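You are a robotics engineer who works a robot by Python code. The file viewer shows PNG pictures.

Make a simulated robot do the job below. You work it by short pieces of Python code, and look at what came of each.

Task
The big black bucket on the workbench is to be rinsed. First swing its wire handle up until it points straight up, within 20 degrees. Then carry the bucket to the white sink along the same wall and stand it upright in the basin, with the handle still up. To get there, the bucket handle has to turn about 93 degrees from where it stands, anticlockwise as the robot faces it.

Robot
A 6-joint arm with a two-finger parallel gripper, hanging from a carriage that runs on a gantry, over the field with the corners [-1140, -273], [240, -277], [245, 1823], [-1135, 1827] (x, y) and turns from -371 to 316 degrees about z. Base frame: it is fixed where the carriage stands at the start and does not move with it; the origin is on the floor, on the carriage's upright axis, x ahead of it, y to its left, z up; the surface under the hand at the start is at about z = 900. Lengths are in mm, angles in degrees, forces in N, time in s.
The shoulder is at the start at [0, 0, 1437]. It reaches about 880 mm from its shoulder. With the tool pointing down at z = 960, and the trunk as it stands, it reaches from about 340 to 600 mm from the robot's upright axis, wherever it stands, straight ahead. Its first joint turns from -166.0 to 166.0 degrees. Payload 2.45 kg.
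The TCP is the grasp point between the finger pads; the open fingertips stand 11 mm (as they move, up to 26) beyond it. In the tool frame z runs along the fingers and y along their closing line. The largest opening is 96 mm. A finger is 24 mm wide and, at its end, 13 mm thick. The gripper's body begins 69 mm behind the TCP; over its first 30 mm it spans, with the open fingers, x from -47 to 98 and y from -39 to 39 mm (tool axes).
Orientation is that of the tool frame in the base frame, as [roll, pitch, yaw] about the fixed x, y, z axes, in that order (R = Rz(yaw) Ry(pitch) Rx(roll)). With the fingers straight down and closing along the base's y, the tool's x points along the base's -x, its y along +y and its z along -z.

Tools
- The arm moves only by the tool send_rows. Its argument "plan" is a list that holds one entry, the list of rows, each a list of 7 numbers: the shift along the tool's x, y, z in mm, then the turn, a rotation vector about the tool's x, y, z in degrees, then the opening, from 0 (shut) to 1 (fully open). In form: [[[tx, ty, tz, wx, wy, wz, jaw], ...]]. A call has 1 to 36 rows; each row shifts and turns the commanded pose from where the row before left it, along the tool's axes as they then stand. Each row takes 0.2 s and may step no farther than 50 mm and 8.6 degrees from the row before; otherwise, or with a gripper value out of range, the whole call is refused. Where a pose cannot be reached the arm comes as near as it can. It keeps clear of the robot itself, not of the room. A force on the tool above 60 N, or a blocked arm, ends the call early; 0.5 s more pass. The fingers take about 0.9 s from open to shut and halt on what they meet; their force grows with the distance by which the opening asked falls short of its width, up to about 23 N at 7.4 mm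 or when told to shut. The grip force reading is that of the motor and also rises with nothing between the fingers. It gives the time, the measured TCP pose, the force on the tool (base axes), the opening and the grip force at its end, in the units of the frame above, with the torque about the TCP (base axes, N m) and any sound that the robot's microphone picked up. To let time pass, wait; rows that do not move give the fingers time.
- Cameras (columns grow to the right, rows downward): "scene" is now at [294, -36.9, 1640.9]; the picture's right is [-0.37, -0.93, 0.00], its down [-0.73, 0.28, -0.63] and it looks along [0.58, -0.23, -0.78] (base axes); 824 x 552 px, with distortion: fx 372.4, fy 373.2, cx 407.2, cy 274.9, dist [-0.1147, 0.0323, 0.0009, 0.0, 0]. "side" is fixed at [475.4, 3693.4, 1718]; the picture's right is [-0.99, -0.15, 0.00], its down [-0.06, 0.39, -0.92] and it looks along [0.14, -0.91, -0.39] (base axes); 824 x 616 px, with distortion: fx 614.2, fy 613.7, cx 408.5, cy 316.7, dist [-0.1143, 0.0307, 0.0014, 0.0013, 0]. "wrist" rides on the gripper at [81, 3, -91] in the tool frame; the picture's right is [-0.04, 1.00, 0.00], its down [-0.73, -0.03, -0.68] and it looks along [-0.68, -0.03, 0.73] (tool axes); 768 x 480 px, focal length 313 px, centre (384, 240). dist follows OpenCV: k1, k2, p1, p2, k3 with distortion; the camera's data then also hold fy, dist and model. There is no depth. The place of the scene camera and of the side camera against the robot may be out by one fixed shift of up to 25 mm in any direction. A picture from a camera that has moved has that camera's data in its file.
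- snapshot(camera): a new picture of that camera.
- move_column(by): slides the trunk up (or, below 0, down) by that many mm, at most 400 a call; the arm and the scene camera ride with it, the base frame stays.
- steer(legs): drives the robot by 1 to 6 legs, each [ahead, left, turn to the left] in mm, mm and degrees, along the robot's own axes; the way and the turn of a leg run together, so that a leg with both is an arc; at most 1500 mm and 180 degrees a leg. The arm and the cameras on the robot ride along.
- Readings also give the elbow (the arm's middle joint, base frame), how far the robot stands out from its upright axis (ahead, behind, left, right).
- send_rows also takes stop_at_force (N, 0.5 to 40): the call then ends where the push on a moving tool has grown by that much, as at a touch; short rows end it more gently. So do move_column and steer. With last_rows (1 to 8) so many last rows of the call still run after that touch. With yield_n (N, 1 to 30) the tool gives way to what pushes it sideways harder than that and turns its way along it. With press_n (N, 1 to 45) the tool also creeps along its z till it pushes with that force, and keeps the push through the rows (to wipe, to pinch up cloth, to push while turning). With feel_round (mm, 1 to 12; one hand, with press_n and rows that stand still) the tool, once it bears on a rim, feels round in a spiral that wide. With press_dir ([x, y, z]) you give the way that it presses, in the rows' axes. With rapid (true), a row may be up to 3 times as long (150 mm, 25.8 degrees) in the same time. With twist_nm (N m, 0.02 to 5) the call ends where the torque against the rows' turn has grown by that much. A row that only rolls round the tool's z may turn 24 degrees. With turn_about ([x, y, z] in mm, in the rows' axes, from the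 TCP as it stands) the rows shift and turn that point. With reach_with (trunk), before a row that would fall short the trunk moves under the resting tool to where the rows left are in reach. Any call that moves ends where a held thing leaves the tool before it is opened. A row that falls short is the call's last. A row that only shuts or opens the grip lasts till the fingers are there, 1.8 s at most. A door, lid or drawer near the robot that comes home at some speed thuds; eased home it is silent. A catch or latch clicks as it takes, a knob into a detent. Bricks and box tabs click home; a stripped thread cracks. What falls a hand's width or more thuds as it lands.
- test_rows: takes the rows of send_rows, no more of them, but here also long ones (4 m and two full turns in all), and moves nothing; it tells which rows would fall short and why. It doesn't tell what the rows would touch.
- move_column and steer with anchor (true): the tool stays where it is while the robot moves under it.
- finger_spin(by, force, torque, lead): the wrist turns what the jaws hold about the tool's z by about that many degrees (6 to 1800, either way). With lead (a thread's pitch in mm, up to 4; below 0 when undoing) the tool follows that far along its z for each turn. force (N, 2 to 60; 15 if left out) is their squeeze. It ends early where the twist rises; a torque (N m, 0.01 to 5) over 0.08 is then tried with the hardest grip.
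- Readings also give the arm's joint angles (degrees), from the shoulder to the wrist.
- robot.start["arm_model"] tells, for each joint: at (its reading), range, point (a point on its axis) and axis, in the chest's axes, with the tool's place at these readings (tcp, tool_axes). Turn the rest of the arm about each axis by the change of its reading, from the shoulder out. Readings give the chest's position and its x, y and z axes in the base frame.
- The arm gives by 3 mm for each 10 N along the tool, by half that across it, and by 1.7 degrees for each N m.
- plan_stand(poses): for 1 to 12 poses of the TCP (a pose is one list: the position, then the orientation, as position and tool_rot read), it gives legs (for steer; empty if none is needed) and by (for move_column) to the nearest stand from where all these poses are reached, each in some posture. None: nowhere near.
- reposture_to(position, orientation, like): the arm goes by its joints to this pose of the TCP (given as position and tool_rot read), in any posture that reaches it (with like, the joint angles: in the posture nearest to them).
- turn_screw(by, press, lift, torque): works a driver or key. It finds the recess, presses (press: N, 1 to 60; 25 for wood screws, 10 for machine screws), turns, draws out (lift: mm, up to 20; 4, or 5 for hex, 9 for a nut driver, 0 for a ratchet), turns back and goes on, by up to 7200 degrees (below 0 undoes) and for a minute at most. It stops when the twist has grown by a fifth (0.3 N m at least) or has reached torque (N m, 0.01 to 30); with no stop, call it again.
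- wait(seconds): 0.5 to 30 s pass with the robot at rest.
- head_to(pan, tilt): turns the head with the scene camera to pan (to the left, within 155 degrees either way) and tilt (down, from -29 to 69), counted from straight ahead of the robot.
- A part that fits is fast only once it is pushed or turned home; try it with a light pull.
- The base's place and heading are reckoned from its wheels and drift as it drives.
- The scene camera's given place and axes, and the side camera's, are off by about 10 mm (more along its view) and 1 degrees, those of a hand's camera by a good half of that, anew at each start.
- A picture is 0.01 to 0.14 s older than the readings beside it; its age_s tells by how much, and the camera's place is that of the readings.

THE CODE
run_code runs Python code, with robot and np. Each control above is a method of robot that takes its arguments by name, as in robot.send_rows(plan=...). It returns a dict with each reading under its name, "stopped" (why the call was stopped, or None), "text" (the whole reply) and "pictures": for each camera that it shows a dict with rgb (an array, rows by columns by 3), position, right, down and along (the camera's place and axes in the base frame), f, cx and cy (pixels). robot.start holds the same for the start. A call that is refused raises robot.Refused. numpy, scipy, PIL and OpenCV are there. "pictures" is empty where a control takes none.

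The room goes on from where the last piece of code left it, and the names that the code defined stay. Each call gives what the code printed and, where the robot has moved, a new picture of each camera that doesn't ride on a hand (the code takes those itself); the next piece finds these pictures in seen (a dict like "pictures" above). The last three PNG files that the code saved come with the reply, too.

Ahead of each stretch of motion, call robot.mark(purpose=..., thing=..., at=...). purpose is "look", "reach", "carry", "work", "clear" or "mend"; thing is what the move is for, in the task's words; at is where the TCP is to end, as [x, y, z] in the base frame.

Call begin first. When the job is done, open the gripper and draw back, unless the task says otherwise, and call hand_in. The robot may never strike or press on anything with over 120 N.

Request:
begin()

```text
The code runs in /workdir/runs/start0.
t: 0.0
position: [445.5, -152.9, 1000.1]
tool_rot: [-180.0, 0.0, 179.9]
contact_force: [-0.7, 0.8, -0.6]
ft_torque: [0.0, -0.02, 0.02]
finger_gap: 96.2
gripper_force: 0.1
joint angles: [19.0, 24.3, 0.0, 90.2, 0.0, -114.5, -18.9]
elbow: [169.1, -58.0, 1131.0]
trunk travel left (down, up): [-390.0, 212.0]
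robot x, y, heading: [4.3, -0.5, -0.1]
stands out: [494.0, 94.0, 102.0, 223.0]
chest position: [0.5, 0.4, 1437.7]
chest axes: [[1.0, 0.0, 0.0], [0.0, 1.0, 0.0], [0.0, 0.0, 1.0]]
head pan, tilt: [-21.4, 51.2]
at 0 s; pictures: scene, side
```

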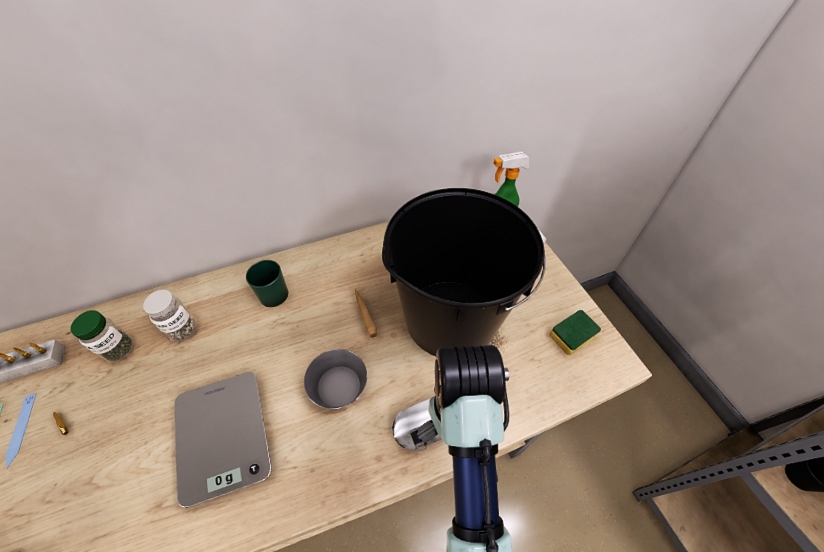

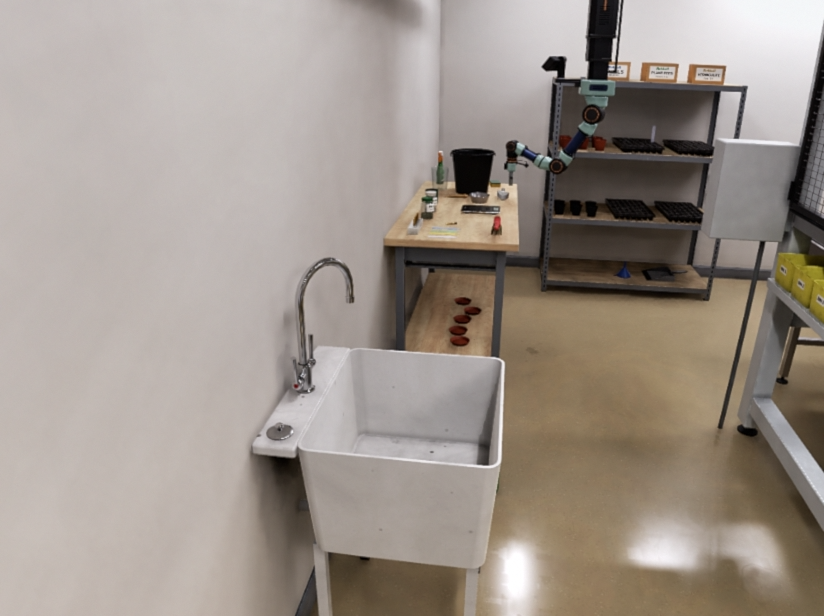

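```python
import numpy as np, cv2, json
from PIL import Image
s=robot.start
for k,v in s.items():
    if k not in('pictures',): print(k, v)
for c,p in s['pictures'].items():
    print(c,{k:(v if k!='rgb' else v.shape) for k,v in p.items()})
w=robot.snapshot(camera='wrist')
print({k:(v if k!='rgb' else v.shape) for k,v in w['pictures']['wrist'].items()})
def crop(p,box,k,name,gamma=1.0):
    a=p['rgb'] if isinstance(p,dict) else p
    a=(255*(a/255.0)**gamma).astype(np.uint8)
    im=Image.fromarray(a).crop(box); im=im.resize((im.width*k,im.height*k),Image.BICUBIC); im.save(name)
crop(s['pictures']['scene'],(360,140,600,380),4,'a.png',0.6)
crop(s['pictures']['side'],(400,110,560,240),6,'b.png',0.7)
Image.fromarray(w['pictures']['wrist']['rgb']).save('c.png')
```

```text
stopped None
text t: 0.0
position: [445.5, -152.9, 1000.1]
tool_rot: [-180.0, 0.0, 179.9]
contact_force: [-0.7, 0.8, -0.6]
ft_torque: [0.0, -0.02, 0.02]
finger_gap: 96.2
gripper_force: 0.1
joint angles: [19.0, 24.3, 0.0, 90.2, 0.0, -114.5, -18.9]
elbow: [169.1, -58.0, 1131.0]
trunk travel left (down, up): [-390.0, 212.0]
robot x, y, heading: [4.3, -0.5, -0.1]
stands out: [494.0, 94.0, 102.0, 223.0]
chest position: [0.5, 0.4, 1437.7]
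chest axes: [[1.0, 0.0, 0.0], [0.0, 1.0, 0.0], [0.0, 0.0, 1.0]]
head pan, tilt: [-21.4, 51.2]
t 0.0
position [445.5, -152.9, 1000.1]
tool_rot [-180.0, 0.0, 179.9]
contact_force [-0.7, 0.8, -0.6]
ft_torque [0.0, -0.02, 0.02]
finger_gap 96.2
gripper_force 0.1
joint angles [19.0, 24.3, 0.0, 90.2, 0.0, -114.5, -18.9]
elbow [169.1, -58.0, 1131.0]
trunk travel left (down, up) [-390.0, 212.0]
robot x, y, heading [4.3, -0.5, -0.1]
stands out [494.0, 94.0, 102.0, 223.0]
chest position [0.5, 0.4, 1437.7]
chest axes [[1.0, 0.0, 0.0], [0.0, 1.0, 0.0], [0.0, 0.0, 1.0]]
head pan, tilt [-21.4, 51.2]
arm_model {'at': [18.99, 24.28, 0.0, 90.21, 0.0, -114.48, -18.9], 'range': [[-164.0, 164.0], [-66.0, 124.0], [0.0, 0.0], [2.0, 147.0], [-164.0, 164.0], [-115.0, 55.0], [-172.0, 172.0]], 'point': [[0.0, 0.0, 100.9], [0.0, 0.0, 0.0], [41.3, -14.2, -96.8], [169.0, -58.2, -307.7], [267.0, -91.9, -300.5], [444.9, -153.1, -214.9], [444.9, -153.1, -284.9]], 'axis': [[0.0, 0.0, -1.0], [-0.3254, -0.9456, 0.0], [0.0, 0.0, 0.0], [-0.3254, -0.9456, 0.0], [0.8605, -0.2961, 0.4145], [-0.3254, -0.9456, -0.0001], [0.0002, 0.0, -1.0]], 'slides': [False, False, False, False, False, False, False], 'tcp': [445.0, -153.1, -436.5], 'tool_axes': [[-1.0, 0.0015, -0.0002], [0.0015, 1.0, 0.0], [0.0002, 0.0, -1.0]]}
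scene {'position': array([ 294. ,  -36.9, 1640.9]), 'right': array([-0.3654, -0.9309,  0.    ]), 'down': array([-0.7254,  0.2847, -0.6267]), 'along': array([ 0.5833, -0.229 , -0.7793]), 'f': 372.4, 'cx': 407.2, 'cy': 274.9, 'fy': 373.2, 'dist': array([-0.1147,  0.0323,  0.0009,  0.    ,  0.    ]), 'model': 'radial', 'age_s': 0.124, 'rgb': (552, 824, 3)}
wrist {'position': array([ 363.7, -150.6, 1091.7]), 'right': array([0.0413, 0.9991, 0.0011]), 'down': array([ 0.7337, -0.0311,  0.6787]), 'along': array([ 0.6781, -0.0272, -0.7345]), 'f': 313.4, 'cx': 384.0, 'cy': 240.0, 'age_s': 0.113, 'rgb': (480, 768, 3)}
side {'position': array([ 475.4, 3693.4, 1718. ]), 'right': array([-0.9888, -0.1493,  0.    ]), 'down': array([-0.0584,  0.3867, -0.9204]), 'along': array([ 0.1374, -0.9101, -0.391 ]), 'f': 614.2, 'cx': 408.5, 'cy': 316.7, 'fy': 613.7, 'dist': array([-0.1143,  0.0307,  0.0014,  0.0013,  0.    ]), 'model': 'radial', 'age_s': 0.119, 'rgb': (616, 824, 3)}
{'position': array([ 363.7, -150.6, 1091.7]), 'right': array([0.0413, 0.9991, 0.0011]), 'down': array([ 0.7337, -0.0311,  0.6787]), 'along': array([ 0.6781, -0.0272, -0.7345]), 'f': 313.4, 'cx': 384.0, 'cy': 240.0, 'age_s': 0.113, 'rgb': (480, 768, 3)}
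at 0 s; pictures: a.png, b.png, c.png
```

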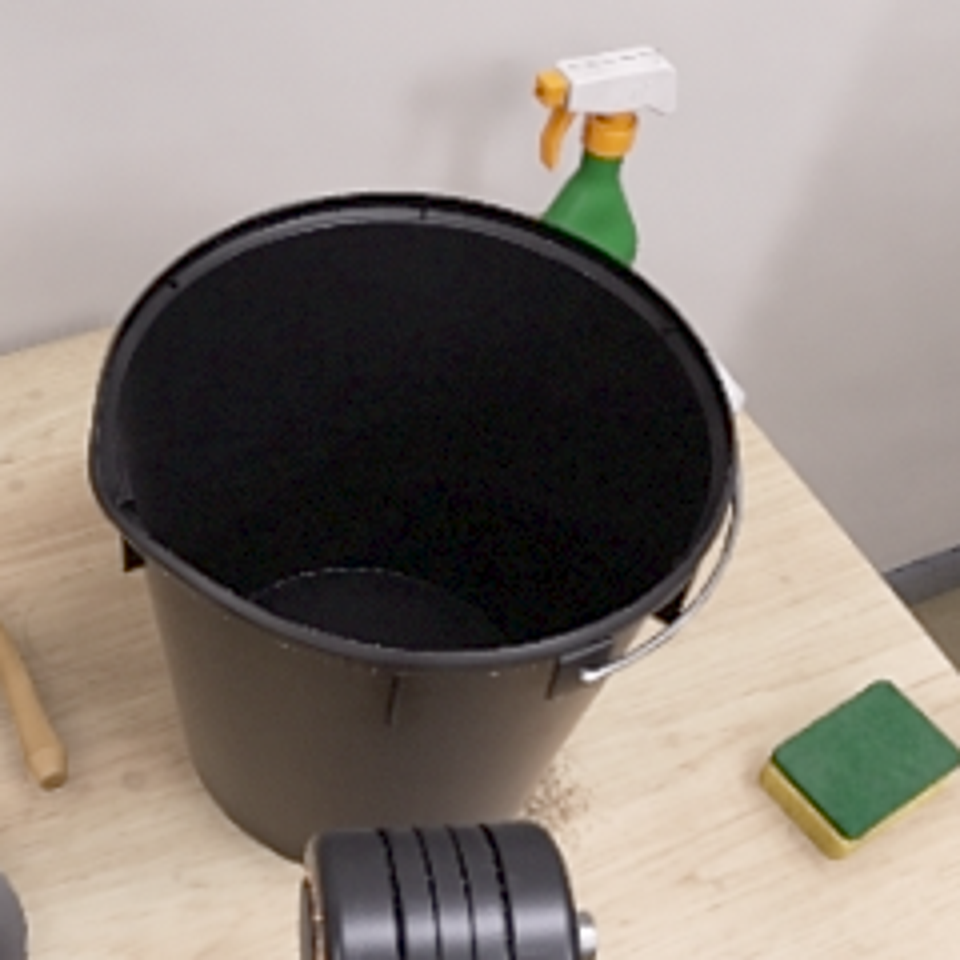

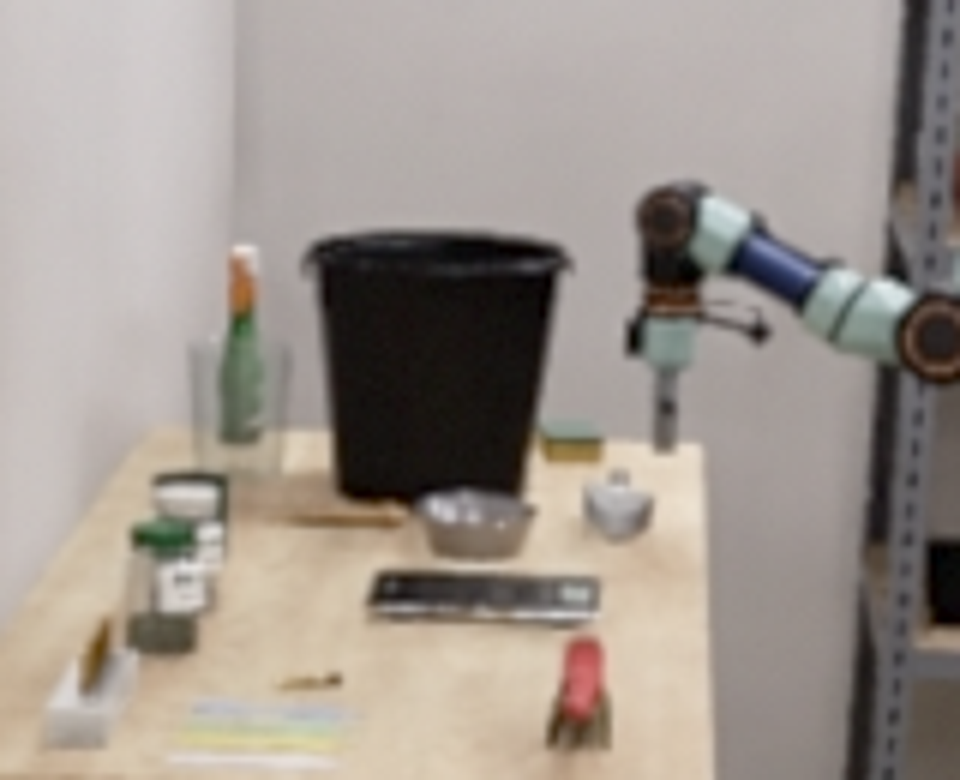

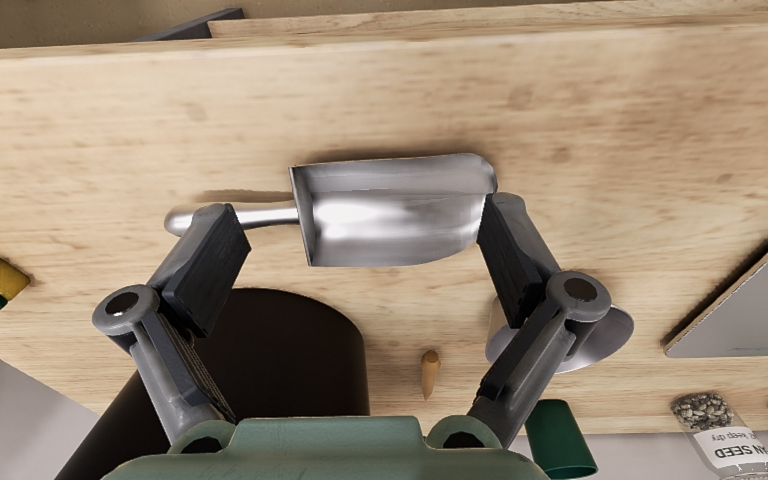

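```python
from scipy.spatial.transform import Rotation as Rot
from scipy.optimize import least_squares
def Kd(p):
    K=np.array([[p['f'],0,p['cx']],[0,p.get('fy',p['f']),p['cy']],[0,0,1.]])
    d=np.array(p.get('dist',np.zeros(5)),float)
    return K,d
def Rc(p): return np.array([p['right'],p['down'],p['along']],float)
def ray(p,u,v):
    K,d=Kd(p)
    q=cv2.undistortPointsIter(np.array([[[u,v]]],float),K,d,None,None,(cv2.TERM_CRITERIA_COUNT|cv2.TERM_CRITERIA_EPS,100,1e-9))[0,0]
    r=Rc(p).T@np.array([q[0],q[1],1.]); return r/np.linalg.norm(r)
def onz(p,u,v,z):
    r=ray(p,u,v); o=np.array(p['position'],float); return o+r*(z-o[2])/r[2]
def proj(p,X):
    X=np.atleast_2d(np.array(X,float)); K,d=Kd(p)
    Y=(X-np.array(p['position']))@Rc(p).T
    return cv2.projectPoints(Y,np.zeros(3),np.zeros(3),K,d)[0][:,0]
def tri(obs):
    A=np.zeros((3,3));b=np.zeros(3)
    for p,u,v in obs:
        r=ray(p,u,v);M=np.eye(3)-np.outer(r,r);A+=M;b+=M@np.array(p['position'])
    X=np.linalg.solve(A,b)
    return X,[np.round(proj(p,X)[0]-[u,v],1) for p,u,v in obs]
S0=s['pictures']['scene'];D0=s['pictures']['side'];W0=s['pictures']['wrist']
np.set_printoptions(precision=1,suppress=True)
# table corners
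print('tbl',onz(S0,651,375,900),onz(S0,275,551,900), onz(S0,386,222,900), onz(S0,0,332,900))
print('tbl side',onz(D0,517,184,900),onz(D0,425,182,900),onz(D0,519,246,900),onz(D0,384,240,900))
print(tri([(S0,651,375),(D0,517,184)]))
print('spray',tri([(S0,512,154),(D0,440.7,151)]))
rim=[(95,430),(120,335),(175,265),(260,212),(380,192),(480,202),(570,232),(660,295),(715,365),(737,450),(722,530),(680,590),(600,645),(500,668),(400,668),(300,643),(200,595),(140,550)]
rim=np.array(rim)/4+[360,140]-0.375
for z in(1130,1150,1170,1190):
    P=np.array([onz(S0,u,v,z) for u,v in rim])
    f=least_squares(lambda c:np.hypot(P[:,0]-c[0],P[:,1]-c[1])-c[2],[700,-280,140])
    print(z,f.x,f.fun, proj(D0,[[f.x[0]-f.x[2],f.x[1],z],[f.x[0]+f.x[2],f.x[1],z]]))
print(400+570/6,110+255/6,400+305/6,110+250/6)
```

```text
tbl [ 391.1 -650.6  900. ] [379.5 167.1 900. ] [1053.3 -269.1  900. ] [1051.6  757.6  900. ]
tbl side [ 363.4 -701.3  900. ] [1014.3 -663.3  900. ] [375.9 868.9 900. ] [1022.2  866.8  900. ]
(array([ 377. , -636.2,  914.4]), [array([3.1, 5.4]), array([-1.7, -0.4])])
spray (array([ 899.3, -539.2, 1146.7]), [array([0.5, 4.3]), array([-0.8, -1.3])])
1130 [ 718.  -319.6  155.1] [-0.8 -5.4 -4.   1.8  2.8  2.8  2.3 -1.1 -1.7 -2.6 -1.6 -0.4  1.5  0.5
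  0.6 -0.4  1.2  4.4] [[488.6 158.3]
 [440.4 157. ]]
1150 [ 701.4 -308.6  149.1] [-0.8 -5.2 -3.9  1.7  2.7  2.7  2.2 -1.  -1.6 -2.5 -1.5 -0.4  1.5  0.5
  0.6 -0.4  1.2  4.3] [[490.4 155.4]
 [443.8 154.2]]
1170 [ 684.8 -297.5  143. ] [-0.8 -4.9 -3.7  1.6  2.5  2.6  2.1 -1.  -1.5 -2.4 -1.4 -0.4  1.4  0.5
  0.6 -0.3  1.1  4.1] [[492.1 152.6]
 [447.2 151.4]]
1190 [ 668.2 -286.4  136.9] [-0.7 -4.7 -3.5  1.6  2.4  2.5  2.  -0.9 -1.5 -2.3 -1.4 -0.4  1.4  0.5
  0.5 -0.3  1.1  3.9] [[493.9 149.7]
 [450.7 148.5]]
495.0 152.5 450.8333333333333 151.66666666666666
at 0 s; pictures: none, as the robot has not moved
```

```python
crop(D0,(230,240,530,616),3,'a.png')
def onx(p,u,v,x):
    r=ray(p,u,v); o=np.array(p['position'],float); return o+r*(x-o[0])/r[0]
for x in (1030,1050,1070):
    a=onx(D0,253,445,x);b=onx(D0,318,346,x);print(x,a,b)
    z=(a[2]+b[2])/2
    print([onz(D0,u,v,z) for u,v in[(300,449),(498,465),(503,359),(350,349),(304,390)]])
print('floor/wall',onz(D0,300,612,0))
for u,v in [(235,288),(270,289),(300,294),(330,305),(355,325),(365,345)]:
    print(onz(W0,u,v,900))
for u,v in [(410,335),(418,345),(428,352),(435,355),(492,342)]:
    print('s',onz(S0,u,v,900))
crop(S0,(480,200,570,330),8,'b.png',0.6)
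```

```text
1030 [1030.  2536.3  860.2] [1030.  1975.8  858.7]
[array([ 912.7, 2532.1,  859.4]), array([ 444.7, 2523.9,  859.4]), array([ 439.3, 1981.4,  859.4]), array([ 922.1, 1983.1,  859.4]), array([ 988.3, 2258.3,  859.4])]
1050 [1050.  2494.6  829.3] [1050.  1913.9  827.7]
[array([ 928.4, 2490.3,  828.5]), array([ 443.6, 2481.7,  828.5]), array([ 438. , 1919.7,  828.5]), array([ 938.2, 1921.4,  828.5]), array([1006.8, 2206.5,  828.5])]
1070 [1070.  2452.8  798.3] [1070.  1852.   796.7]
[array([ 944.2, 2448.4,  797.5]), array([ 442.5, 2439.5,  797.5]), array([ 436.7, 1857.9,  797.5]), array([ 954.3, 1859.8,  797.5]), array([1025.3, 2154.8,  797.5])]
floor/wall [1061.3 2289.9    0. ]
[ 597.9 -304.6  900. ]
[ 600.8 -271.2  900. ]
[ 609.9 -243.8  900. ]
[ 629.4 -217.   900. ]
[ 667.8 -195.2  900. ]
[ 712.  -187.7  900. ]
s [ 684.  -196.8  900. ]
s [ 653.9 -204.   900. ]
s [ 629.9 -217.9  900. ]
s [ 617.5 -229.3  900. ]
s [ 599.1 -361.6  900. ]
at 0 s; pictures: a.png, b.png
```

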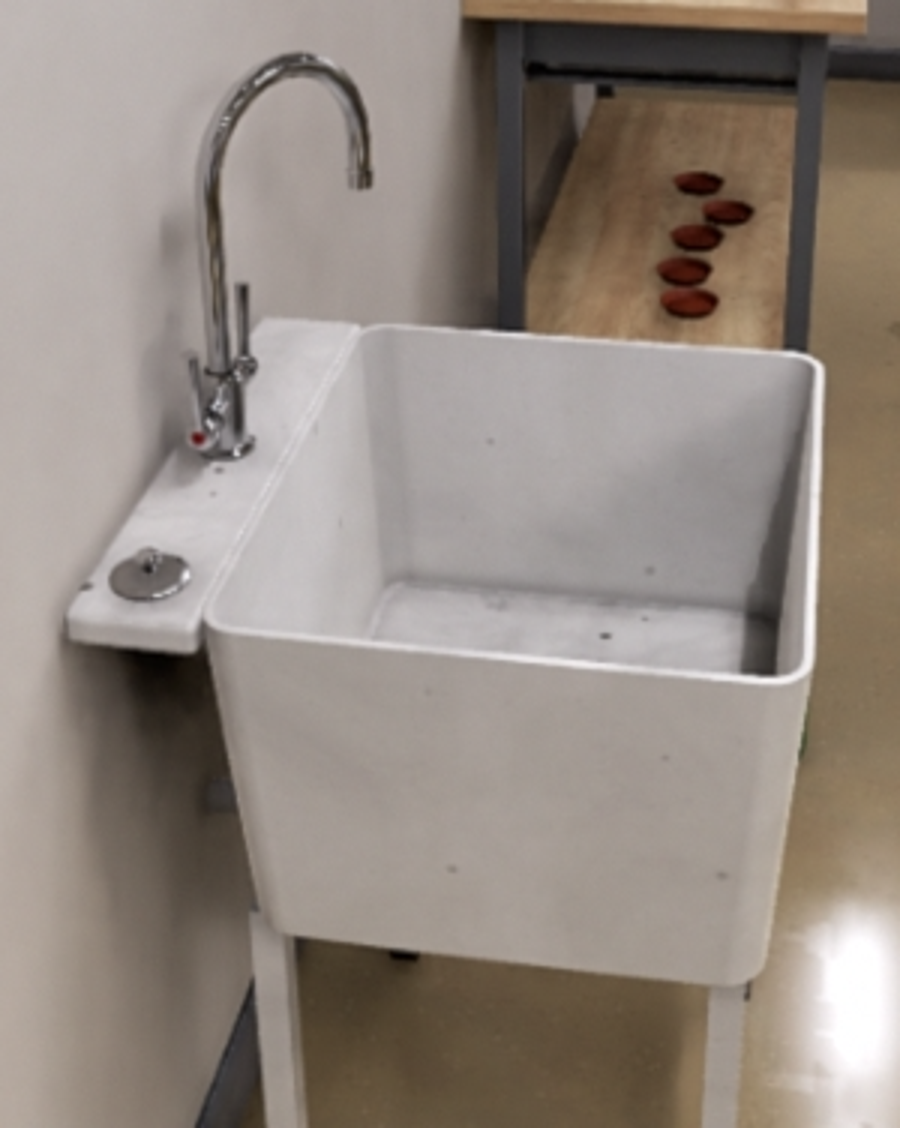

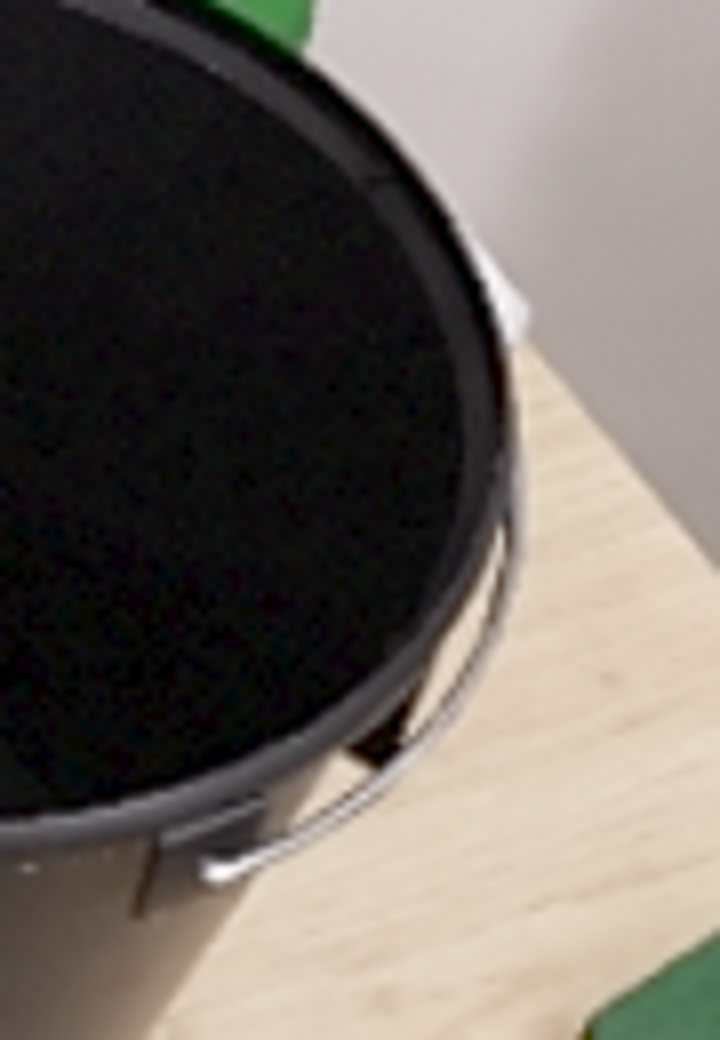

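```python
for z in (1145,1155,1165):
    print(z,'pivot',onz(S0,506.5,308.3,z),'wire',[onz(S0,480+u/8-.44,200+v/8-.44,z-dz) for u,v,dz in[(300,840,2),(400,765,3),(480,660,4),(515,550,5),(518,450,7),(515,340,8),(530,315,8),(478,235,8)]])
AM=s['arm_model']
at=np.array(AM['at']);PT=np.array(AM['point']);AX=np.array(AM['axis']);RG=np.array(AM['range'])
idx=[0,1,3,4,5,6]
def fk(q,all=False):
    R=np.eye(3);t=np.zeros(3);pts=[]
    for i,qi in zip(idx,q):
        pts.append(R@PT[i]+t)
        Ri=Rot.from_rotvec(AX[i]/np.linalg.norm(AX[i])*np.radians(qi-at[i])).as_matrix()
        t=t+R@(PT[i]-Ri@PT[i]);R=R@Ri
    p=R@np.array(AM['tcp'])+t;Rt=R@np.array(AM['tool_axes']).T
    return (p,Rt,pts) if all else (p,Rt)
def Rz(a): return Rot.from_euler('z',a,degrees=True).as_matrix()
def ik(p,R,chest,hd,q0):
    pl=Rz(-hd)@(np.array(p)-chest);Rl=Rz(-hd)@R
    def f(q):
        a,b=fk(q);return np.r_[a-pl,300*Rot.from_matrix(b@Rl.T).as_rotvec()]
    lo,hi=RG[idx,0],RG[idx,1]
    r=least_squares(f,np.clip(q0,lo+.01,hi-.01),bounds=(lo,hi))
    return r.x,np.linalg.norm(r.fun)
print(fk(at[idx]))
```

```text
1145 pivot [ 542.9 -306.1 1145. ] wire [array([ 543.8, -327.2, 1143. ]), array([ 552.6, -357.6, 1142. ]), array([ 570.3, -390.1, 1141. ]), array([ 594.1, -416. , 1140. ]), array([ 620.3, -435.7, 1138. ]), array([ 650.7, -456.4, 1137. ]), array([ 656.4, -464.7, 1137. ]), array([ 684.1, -468.6, 1137. ])]
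1155 pivot [ 537.9 -300.7 1155. ] wire [array([ 538.8, -321.4, 1153. ]), array([ 547.5, -351.2, 1152. ]), array([ 564.8, -383. , 1151. ]), array([ 588.1, -408.5, 1150. ]), array([ 613.8, -427.8, 1148. ]), array([ 643.6, -448.1, 1147. ]), array([ 649.2, -456.2, 1147. ]), array([ 676.3, -460.1, 1147. ])]
1165 pivot [ 532.9 -295.3 1165. ] wire [array([ 533.7, -315.5, 1163. ]), array([ 542.3, -344.8, 1162. ]), array([ 559.3, -376. , 1161. ]), array([ 582.1, -400.9, 1160. ]), array([ 607.3, -419.8, 1158. ]), array([ 636.5, -439.7, 1157. ]), array([ 642. , -447.7, 1157. ]), array([ 668.6, -451.5, 1157. ])]
(array([ 445. , -153.1, -436.5]), array([[-1.,  0.,  0.],
       [ 0.,  1.,  0.],
       [-0.,  0., -1.]]))
at 0 s; pictures: none, as the robot has not moved
```

```python
R0=np.diag([-1.,1,-1])
def Rx(a): return Rot.from_euler('x',a,degrees=True).as_matrix()
def Ry(a): return Rot.from_euler('y',a,degrees=True).as_matrix()
C=np.array([682,-295,1155.]);rad=157
def hp(al,th,dphi=0,back=12):
    R=Rx(al-dphi)@Ry(-th)@R0
    g=C+Rx(al)@np.array([0,0,rad])
    return g-R[:,2]*back,R
print(hp(93,20))
res=[]
for dphi in(0,15):
  for th in (0,10,20,30,40):
    for xr in (60,100,140,180,220):
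        for zc in (1400,1450,1500,1550,1600,1645):
            q=np.array([40,40,60,-60,-90,0.]);ok=True;mm=1e9;qs=[]
            for al,back in[(93,70),(93,12),(70,12),(45,12),(20,12),(0,12)]:
                p,R=hp(al,th,dphi,back)
                q,e=ik(p,R,np.array([xr,-270,zc]),0,q)
                if e>1.5: ok=False;break
                mm=min(mm,(q-RG[idx,0]).min(),(RG[idx,1]-q).min(),q[2]-13);qs.append(q)
            if ok: print(dphi,th,xr,zc,round(mm,1),qs[0],qs[-1])
```

```text
(array([ 677.9, -463. , 1146.2]), array([[-0.9,  0. ,  0.3],
       [ 0.3, -0.1,  0.9],
       [ 0. ,  1. ,  0. ]]))
0 40 140 1500 0.0 [ 48.8  39.9  34.5  89.9 -99.1 -13.5] [   3.7   34.7  120.4    2.6 -115.    -1.7]
0 40 180 1550 3.3 [  52.2   40.5   22.7   86.6 -101.9  -25. ] [   4.1   23.8  127.8    2.8 -111.7   -2.1]
15 40 60 1400 1.4 [ 42.7  47.3  50.8  81.2 -93.3  -0.1] [  -2.6   54.7  100.1  -14.4 -113.6  -13.6]
15 40 60 1450 6.3 [ 42.7  48.3  39.4  80.8 -91.6 -10.3] [  -2.6   48.1  101.7  -13.9 -108.7  -12.3]
15 40 100 1450 0.5 [ 45.4  40.1  54.9  81.2 -95.5  -3.6] [  -2.8   44.5  111.2  -14.6 -114.5  -13.7]
15 40 100 1500 6.8 [ 45.4  41.9  42.2  80.4 -93.8 -14.4] [  -2.8   37.7  111.5  -14.  -108.2  -12. ]
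15 40 140 1500 1.8 [ 48.5  34.5  55.6  80.8 -97.8  -8.9] [  -3.1   33.9  120.4  -14.7 -113.2  -13.2]
15 40 140 1550 9.3 [ 48.5  37.6  40.5  79.4 -95.7 -20.9] [  -3.1   27.2  119.3  -14.  -105.5  -11.2]
15 40 180 1550 5.3 [  51.8   30.5   53.1   79.5 -100.   -16. ] [  -3.5   22.9  127.7  -14.6 -109.6  -12. ]
15 40 180 1600 14.0 [ 51.8  36.1  33.1  77.4 -97.1 -30.3] [  -3.5   16.2  125.1  -13.9 -100.6   -9.7]
15 40 220 1550 1.5 [  55.6   25.2   61.9   79.8 -104.2  -13.2] [  -3.9   18.7  135.6  -15.3 -113.3  -12.9]
15 40 220 1600 11.0 [  55.6   28.5   46.7   77.1 -101.8  -25.2] [  -3.9   11.3  132.9  -14.4 -103.4  -10.1]
at 0 s; pictures: none, as the robot has not moved
```

```python
print('shelf foot',onz(S0,636,494,0),onz(D0,543,291,0),'wall corner',onz(S0,612,282,0))
print('sponge',onz(S0,577,330,930),'bowl',onz(S0,336,378,955),'cup',onz(S0,264,272,1000))
for xr in (0,30,60,90,120):
    for zc in (1380,1410,1437,1470,1500):
      out=[]
      for (al,back,dphi,q0) in [(93,15,10,[40,47,50,80,-90,0]),(93,70,10,[40,47,50,80,-90,0]),(0,0,0,[0,47,100,0,-110,0])]:
        for th in range(10,60,2):
            p,R=hp(al,th,dphi,back)
            q,e=ik(p,R,np.array([xr,-270,zc]),0,np.array(q0,float))
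            if e<1 and q[2]>28 and q[4]>-113: out.append(th);break
        else: out.append(None)
      print(xr,zc,out)
```

```text
shelf foot [ 130.4 -966.1    0. ] [  96.2 -985.9    0. ] wall corner [ 1043.  -1598.7     0. ]
sponge [ 540.1 -542.4  930. ] bowl [618.2 -14.8 955. ] cup [ 900.   73. 1000.]
0 1380 [46, 44, 12]
0 1410 [48, 46, 10]
0 1437 [52, 48, 10]
0 1470 [56, 52, 10]
0 1500 [None, 56, 10]
30 1380 [40, 40, 36]
30 1410 [42, 42, 32]
30 1437 [46, 44, 28]
30 1470 [50, 48, 22]
30 1500 [54, 50, 14]
60 1380 [34, 34, 44]
60 1410 [36, 38, 40]
60 1437 [40, 40, 36]
60 1470 [44, 42, 32]
60 1500 [48, 46, 26]
90 1380 [28, 30, 50]
90 1410 [30, 32, 46]
90 1437 [34, 34, 42]
90 1470 [38, 38, 38]
90 1500 [42, 42, 34]
120 1380 [22, 26, 54]
120 1410 [24, 28, 50]
120 1437 [28, 30, 48]
120 1470 [32, 34, 42]
120 1500 [36, 38, 38]
at 0 s; pictures: none, as the robot has not moved
```

```python
def leg(cur,tgt):
    d=np.array([tgt[0]-cur[0],tgt[1]-cur[1],0.]);a=tgt[2]-cur[2]
    v=Rz(-cur[2]-a/2)@d/np.sinc(np.radians(a/2)/np.pi)
    return [float(v[0]),float(v[1]),float(a)]
L=leg(s['robot x, y, heading'],[65,-268,-28]);print(L)
robot.mark(purpose='reach',thing='bucket handle',at=[385,-612,1000])
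r=robot.steer(legs=[L]);print(r['text'],r['stopped'])
```

```text
[125.05658725102724, -247.19652821759848, -27.9]
t: 1.8
position: [379.1, -617.1, 999.9]
tool_rot: [179.8, 0.0, 151.8]
contact_force: [-0.4, -1.3, -0.1]
ft_torque: [0.08, -0.01, 0.0]
finger_gap: 96.2
gripper_force: 0.1
joint angles: [19.1, 24.3, 0.0, 90.1, 0.2, -114.5, -18.9]
elbow: [178.6, -399.9, 1129.7]
trunk travel left (down, up): [-390.0, 212.0]
robot x, y, heading: [58.7, -267.8, -28.0]
stands out: [494.0, 94.0, 101.0, 225.0]
chest position: [60.9, -271.6, 1436.7]
chest axes: [[0.8821, -0.471, 0.0003], [0.471, 0.8821, -0.0012], [0.0003, 0.0012, 1.0]]
head pan, tilt: [-21.5, 51.2] None
at 2 s; pictures: scene, side
```

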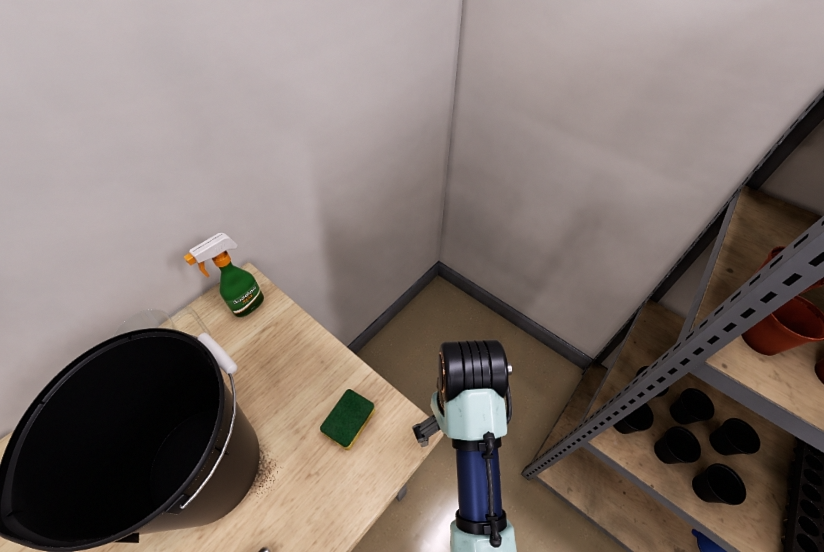

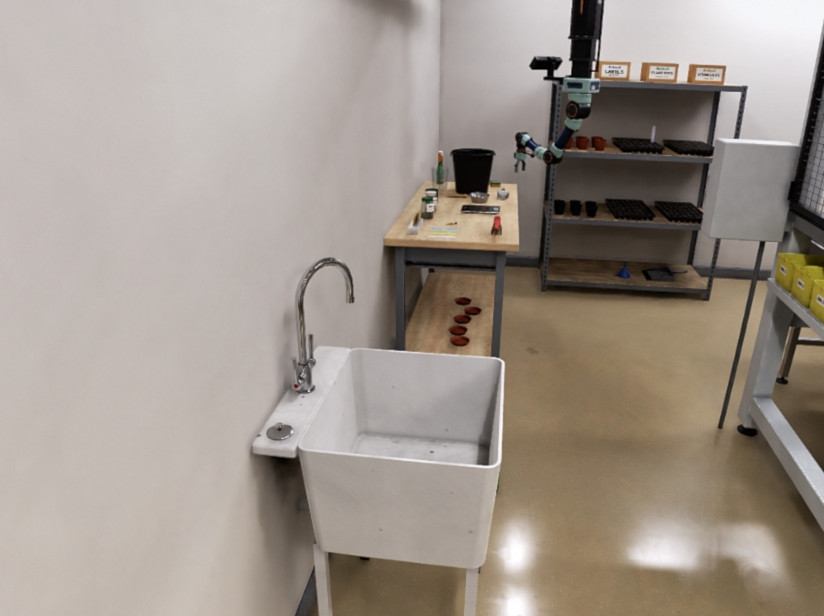

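```python
S1=seen['scene'];print({k:v for k,v in S1.items() if k!='rgb'})
crop(S1,(0,300,280,552),4,'a.png',0.55)
crop(S1,(170,315,270,405),10,'b.png',0.8)
W1=robot.snapshot(camera='wrist')['pictures']['wrist'];Image.fromarray(W1['rgb']).save('c.png')
```

```text
{'position': array([ 301.3, -441.6, 1641. ]), 'right': array([-0.8, -0.6,  0. ]), 'down': array([-0.5,  0.6, -0.6]), 'along': array([ 0.4, -0.5, -0.8]), 'f': 372.4, 'cx': 407.2, 'cy': 274.9, 'fy': 373.2, 'dist': array([-0.1,  0. ,  0. ,  0. ,  0. ]), 'model': 'radial', 'age_s': 0.116}
at 2 s; pictures: a.png, b.png, c.png
```

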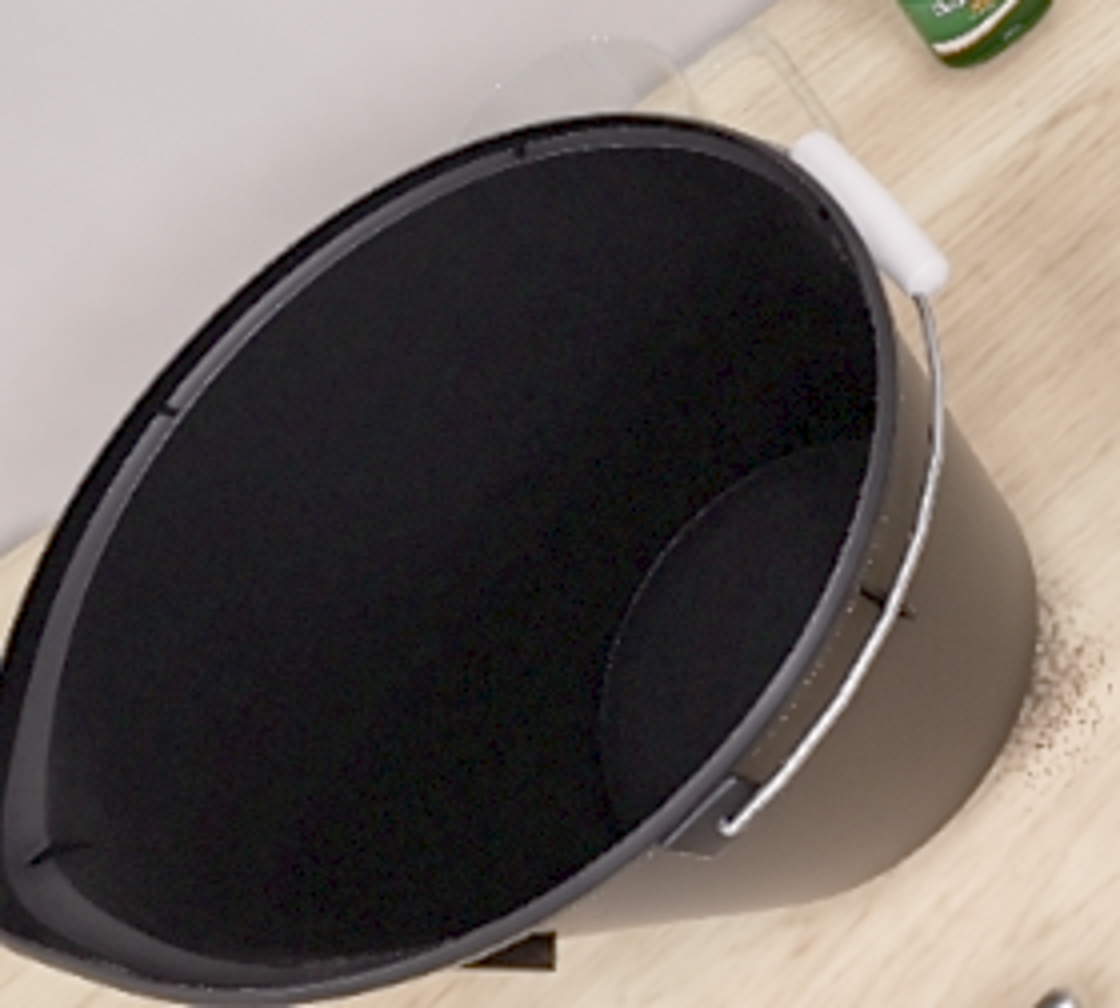

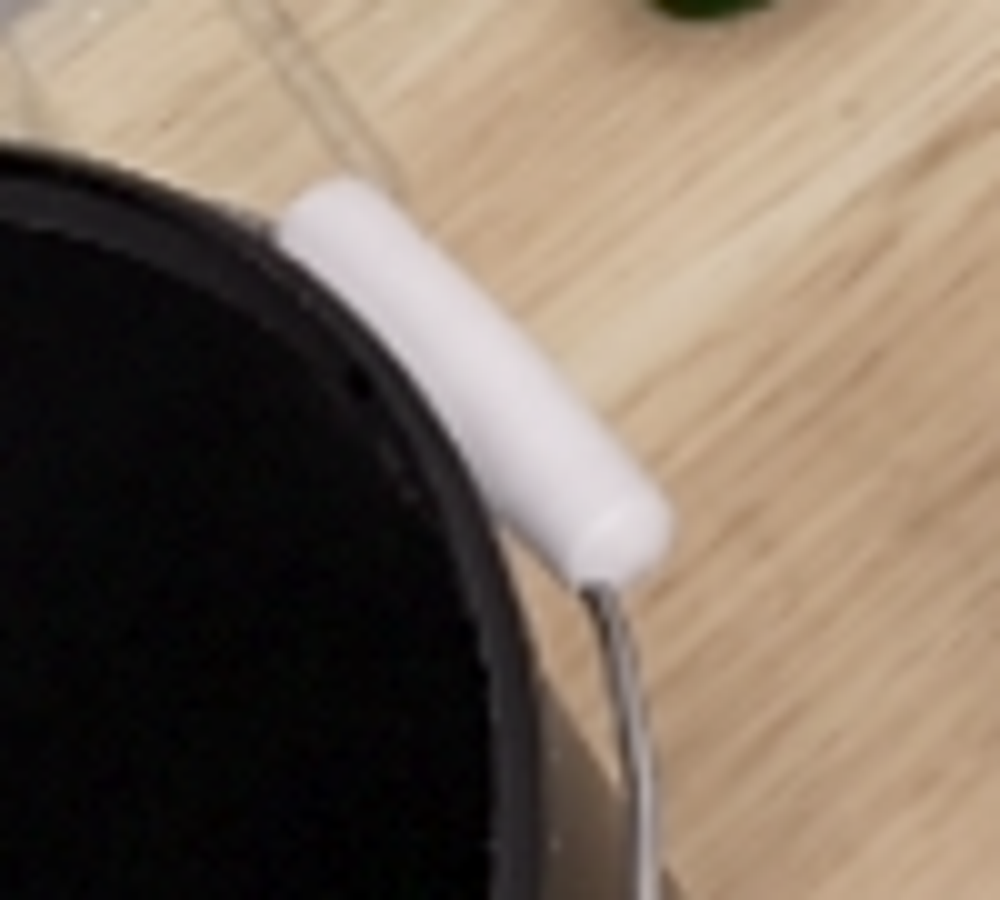

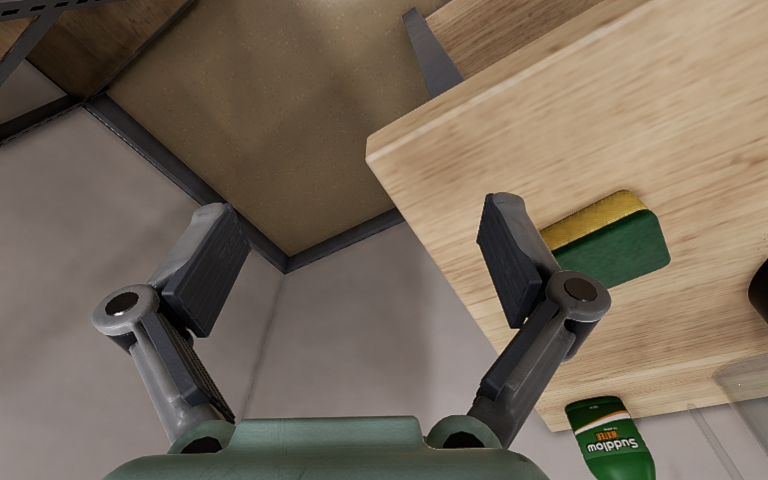

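```python
def px(box,k,u,v): return (box[0]+(u+.5)/k-.5,box[1]+(v+.5)/k-.5)
A0=lambda u,v:px((360,140),4,u,v)
B0=lambda u,v:px((480,200),8,u,v)
A1=lambda u,v:px((0,300),4,u,v)
B1=lambda u,v:px((170,315),10,u,v)
print('pivot',tri([(S0,*B0(213,873)),(S1,*A1(731,827))]))
print('spout mark',tri([(S0,*A0(125,503)),(S1,*A1(45,855))]))
print('m2',tri([(S0,*A0(173,285)),(S1,*A1(170,408))]))
print('m3',tri([(S0,*A0(424,213)),(S1,*A1(520,150))]))
print('m4',tri([(S0,*A0(668,330)),(S1,*A1(823,213))]))
print('corner',tri([(S0,651,375),(W1,366,159)]))
print('sponge top corner',tri([(S0,*A0(884,680)),(S1,350,389)]),tri([(S0,*A0(852,838)),(S1,346,447)]))
rim1=[A1(u,v) for u,v in[(60,545),(150,400),(300,245),(450,155),(600,114),(720,125),(800,165),(865,240),(895,350),(890,470),(855,590),(790,710),(700,810),(600,895),(450,972)]]
for z in (1160,1170,1180,1190):
  for p,rr in((S0,rim[2:-3]),(S1,rim1)):
    P=np.array([onz(p,u,v,z) for u,v in rr])
    f=least_squares(lambda c:np.hypot(P[:,0]-c[0],P[:,1]-c[1])-c[2],[700,-280,140])
    print(z,f.x,np.abs(f.fun).max().round(1))
for z in (1135,1145,1155):
    print(z,'sleeve',onz(S1,*B1(622,540),z),onz(S1,*B1(328,222),z),'edge',onz(S1,*B1(672,520),z),onz(S0,*B0(532,315),z))
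base=[A1(u,v) for u,v in[(1036,620),(1025,700),(985,780),(920,850),(850,888)]]
print([onz(S1,u,v,900) for u,v in base], onz(W1,750,290,900),onz(W1,366,159,900))
```

```text
pivot (array([ 535.8, -301.5, 1150.7]), [array([0.9, 2. ]), array([-2., -2.])])
spout mark (array([ 680.6, -160.2, 1157.4]), [array([0.7, 2.1]), array([-2.7, -1.9])])
m2 (array([ 802. , -228.3, 1157.8]), [array([0.5, 1.6]), array([-1.9, -1.6])])
m3 (array([ 803. , -364.5, 1161.1]), [array([0.5, 1.8]), array([-1.7, -1.7])])
m4 (array([ 685.1, -433.4, 1161.8]), [array([0.5, 1.6]), array([-1.5, -1.6])])
corner (array([ 387.1, -635.1,  916.3]), [array([-0. ,  1.1]), array([0. , 3.7])])
sponge top corner (array([ 575.8, -583.2,  930.5]), [array([1.1, 2.1]), array([-1.9, -1.8])]) (array([ 498.9, -499.4,  935.6]), [array([0.9, 1.6]), array([-1.5, -1.4])])
1160 [ 693.6 -302.9  146.2] 4.5
1160 [ 681.9 -297.9  142.9] 2.4
1170 [ 685.3 -297.4  143.1] 4.4
1170 [ 674.  -300.9  139.9] 2.4
1180 [ 677.  -291.9  140.1] 4.3
1180 [ 666.1 -303.9  136.9] 2.3
1190 [ 668.7 -286.3  137.1] 4.2
1190 [ 658.2 -306.8  134. ] 2.3
1135 sleeve [ 648.3 -446.6 1135. ] [ 731.4 -445.  1135. ] edge [ 645.3 -453.6 1135. ] [ 657.6 -466.9 1135. ]
1145 sleeve [ 641.4 -446.5 1145. ] [ 722.9 -445.  1145. ] edge [ 638.5 -453.4 1145. ] [ 650.4 -458.4 1145. ]
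1155 sleeve [ 634.6 -446.4 1155. ] [ 714.4 -444.9 1155. ] edge [ 631.7 -453.1 1155. ] [ 643.2 -449.9 1155. ]
[array([ 619.1, -380.9,  900. ]), array([ 594.1, -355.4,  900. ]), array([ 580.3, -322.1,  900. ]), array([ 578.6, -285. ,  900. ]), array([ 589.2, -254.8,  900. ])] [ 705.9 -388.2  900. ] [ 392.  -639.1  900. ]
at 2 s; pictures: none, as the robot has not moved
```

```python
def pose(r): return np.array(r['position'],float),Rot.from_euler('xyz',r['tool_rot'],degrees=True).as_matrix()
def torows(p,R,way):
    rows=[]
    for p2,R2,j in way:
        rows.append([float(x) for x in np.r_[R.T@(p2-p),np.degrees(Rot.from_matrix(R.T@R2).as_rotvec()),j]]);p,R=p2,R2
    a=np.array(rows);print('rows',len(a),'max step',np.linalg.norm(a[:,:3],axis=1).max().round(1),np.linalg.norm(a[:,3:6],axis=1).max().round(1))
    return rows
def ease(n,ramp=0.25):
    t=(np.arange(n)+.5)/n;v=np.minimum(1,np.minimum(t,1-t)/ramp);v=np.sin(v*np.pi/2);return np.cumsum(v)/v.sum()
def state(r): return np.array(r['chest position']),r['robot x, y, heading'][2],np.array(r['joint angles'])[idx]
ch,hd,q=state(r)
G=np.array([683,-448,1139.])
Rg=Rx(91)@Ry(-43)@R0
for back in (26,60,90):
    pg=G+[-12,0,0]-Rg[:,2]*back
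    print(back,pg,ik(pg,Rg,ch,hd,np.array([15,47,50,80,-90,0.])))
ppre=G+[-12,0,0]-Rg[:,2]*80
q1,e=ik(ppre,Rg,ch,hd,np.array([15,47,50,80,-90,0.]))
p0,Rr=pose(r);a,b=fk(q);off=p0-(ch+Rz(hd)@a);print(off)
way=[]
for u in ease(16):
    a,b=fk(q+(q1-q)*u);way.append((ch+Rz(hd)@a+off*(1-u),Rz(hd)@b,1+(0.36-1)*u));print(way[-1][0])
rows=torows(p0,Rr,way)
print(robot.test_rows(plan=[rows])['text'])
```

```text
26 [ 653.3 -467.  1138.7] (array([ 11. ,  43.3,  40.6,  91.1, -86.1,  -5.5]), np.float64(1.4778478403990404e-13))
60 [ 630.1 -491.9 1138.2] (array([ 14.5,  42.9,  41.3,  90.8, -89.5,  -5.1]), np.float64(1.3494957524657364e-13))
90 [ 609.6 -513.8 1137.9] (array([ 17.5,  43.1,  40.9,  90.5, -92.5,  -5.3]), np.float64(9.052807064601893e-13))
[-2.6 -1.4  0.1]
[ 384.  -614.9  998.5]
[ 397.9 -608.3  995.3]
[ 418.2 -597.6  992. ]
[ 441.2 -584.   990.9]
[ 463.6 -569.5  992.9]
[ 484.8 -555.2  998.1]
[ 504.9 -541.4 1006.3]
[ 523.7 -528.8 1017.4]
[ 541.3 -517.9 1031.3]
[ 557.6 -509.2 1047.4]
[ 572.8 -503.1 1065.5]
[ 586.6 -499.9 1085. ]
[ 599.  -499.8 1105.1]
[ 608.6 -502.3 1122.4]
[ 614.5 -505.2 1133.9]
[ 616.4 -506.5 1138. ]
rows 16 max step 26.8 7.5
every row is in reach
at 2 s; pictures: scene, side
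```

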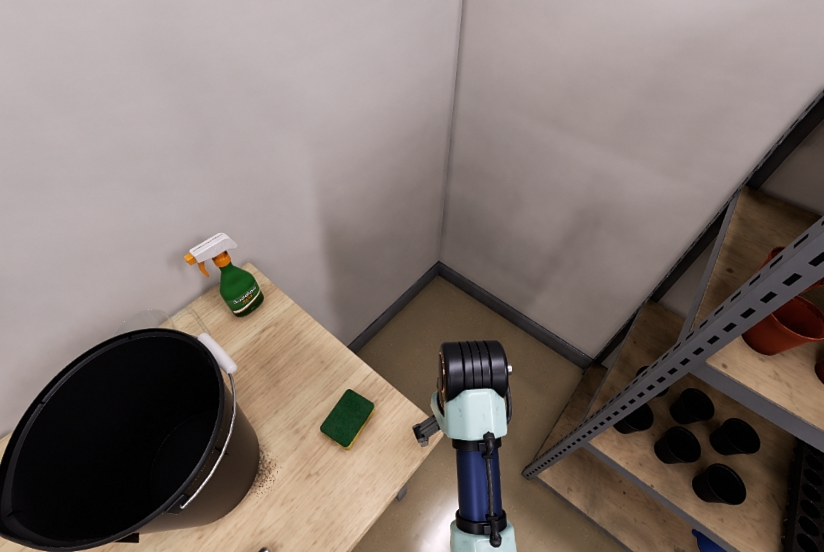

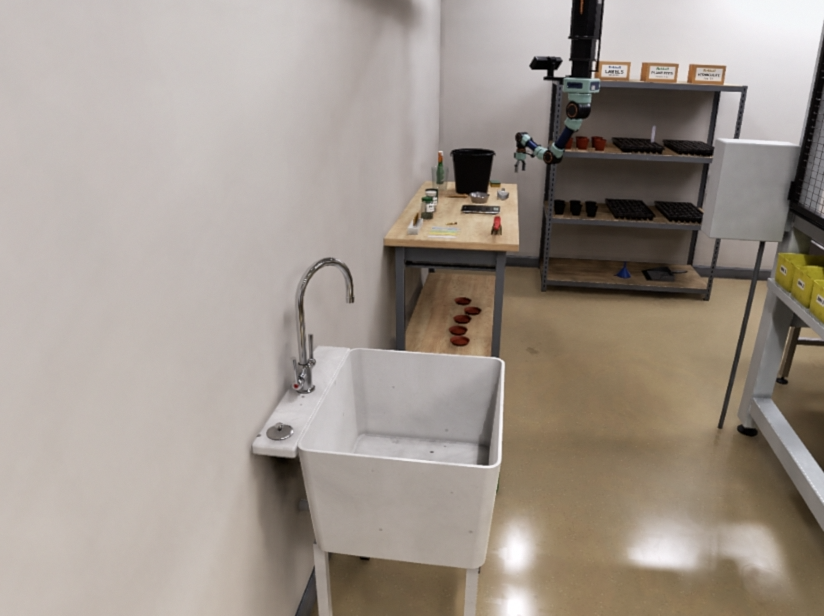

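```python
robot.mark(purpose='reach',thing='bucket handle',at=[float(x) for x in ppre])
r=robot.send_rows(plan=[rows]);print(r['text'],r['stopped'],r['pictures'].keys())
r2=r
W2=robot.snapshot(camera='wrist')['pictures']['wrist'];S2=robot.snapshot(camera='scene')['pictures']['scene']
crop(W2,(0,0,768,480),2,'a.png',0.7);crop(S2,(160,310,400,520),5,'b.png',0.8)
```

```text
t: 5.5
position: [617.2, -502.8, 1136.8]
tool_rot: [89.3, -0.6, 137.0]
contact_force: [0.6, -0.2, -1.1]
ft_torque: [0.02, -0.04, 0.01]
finger_gap: 35.1
gripper_force: 0.1
joint angles: [16.1, 43.3, 0.0, 40.5, 90.6, -91.3, -5.6]
elbow: [254.7, -457.7, 1202.9]
joints allow a turn about the tool's z of: [170.0, -160.0]
trunk travel left (down, up): [-390.0, 212.0]
robot x, y, heading: [58.7, -267.8, -28.0]
stands out: [627.0, 94.0, 102.0, 205.0]
chest position: [61.2, -271.0, 1437.0]
chest axes: [[0.8821, -0.471, -0.0001], [0.471, 0.8821, 0.0], [0.0, 0.0, 1.0]]
head pan, tilt: [-21.4, 51.2] None dict_keys([])
at 5 s; pictures: scene, side, a.png, b.png
```

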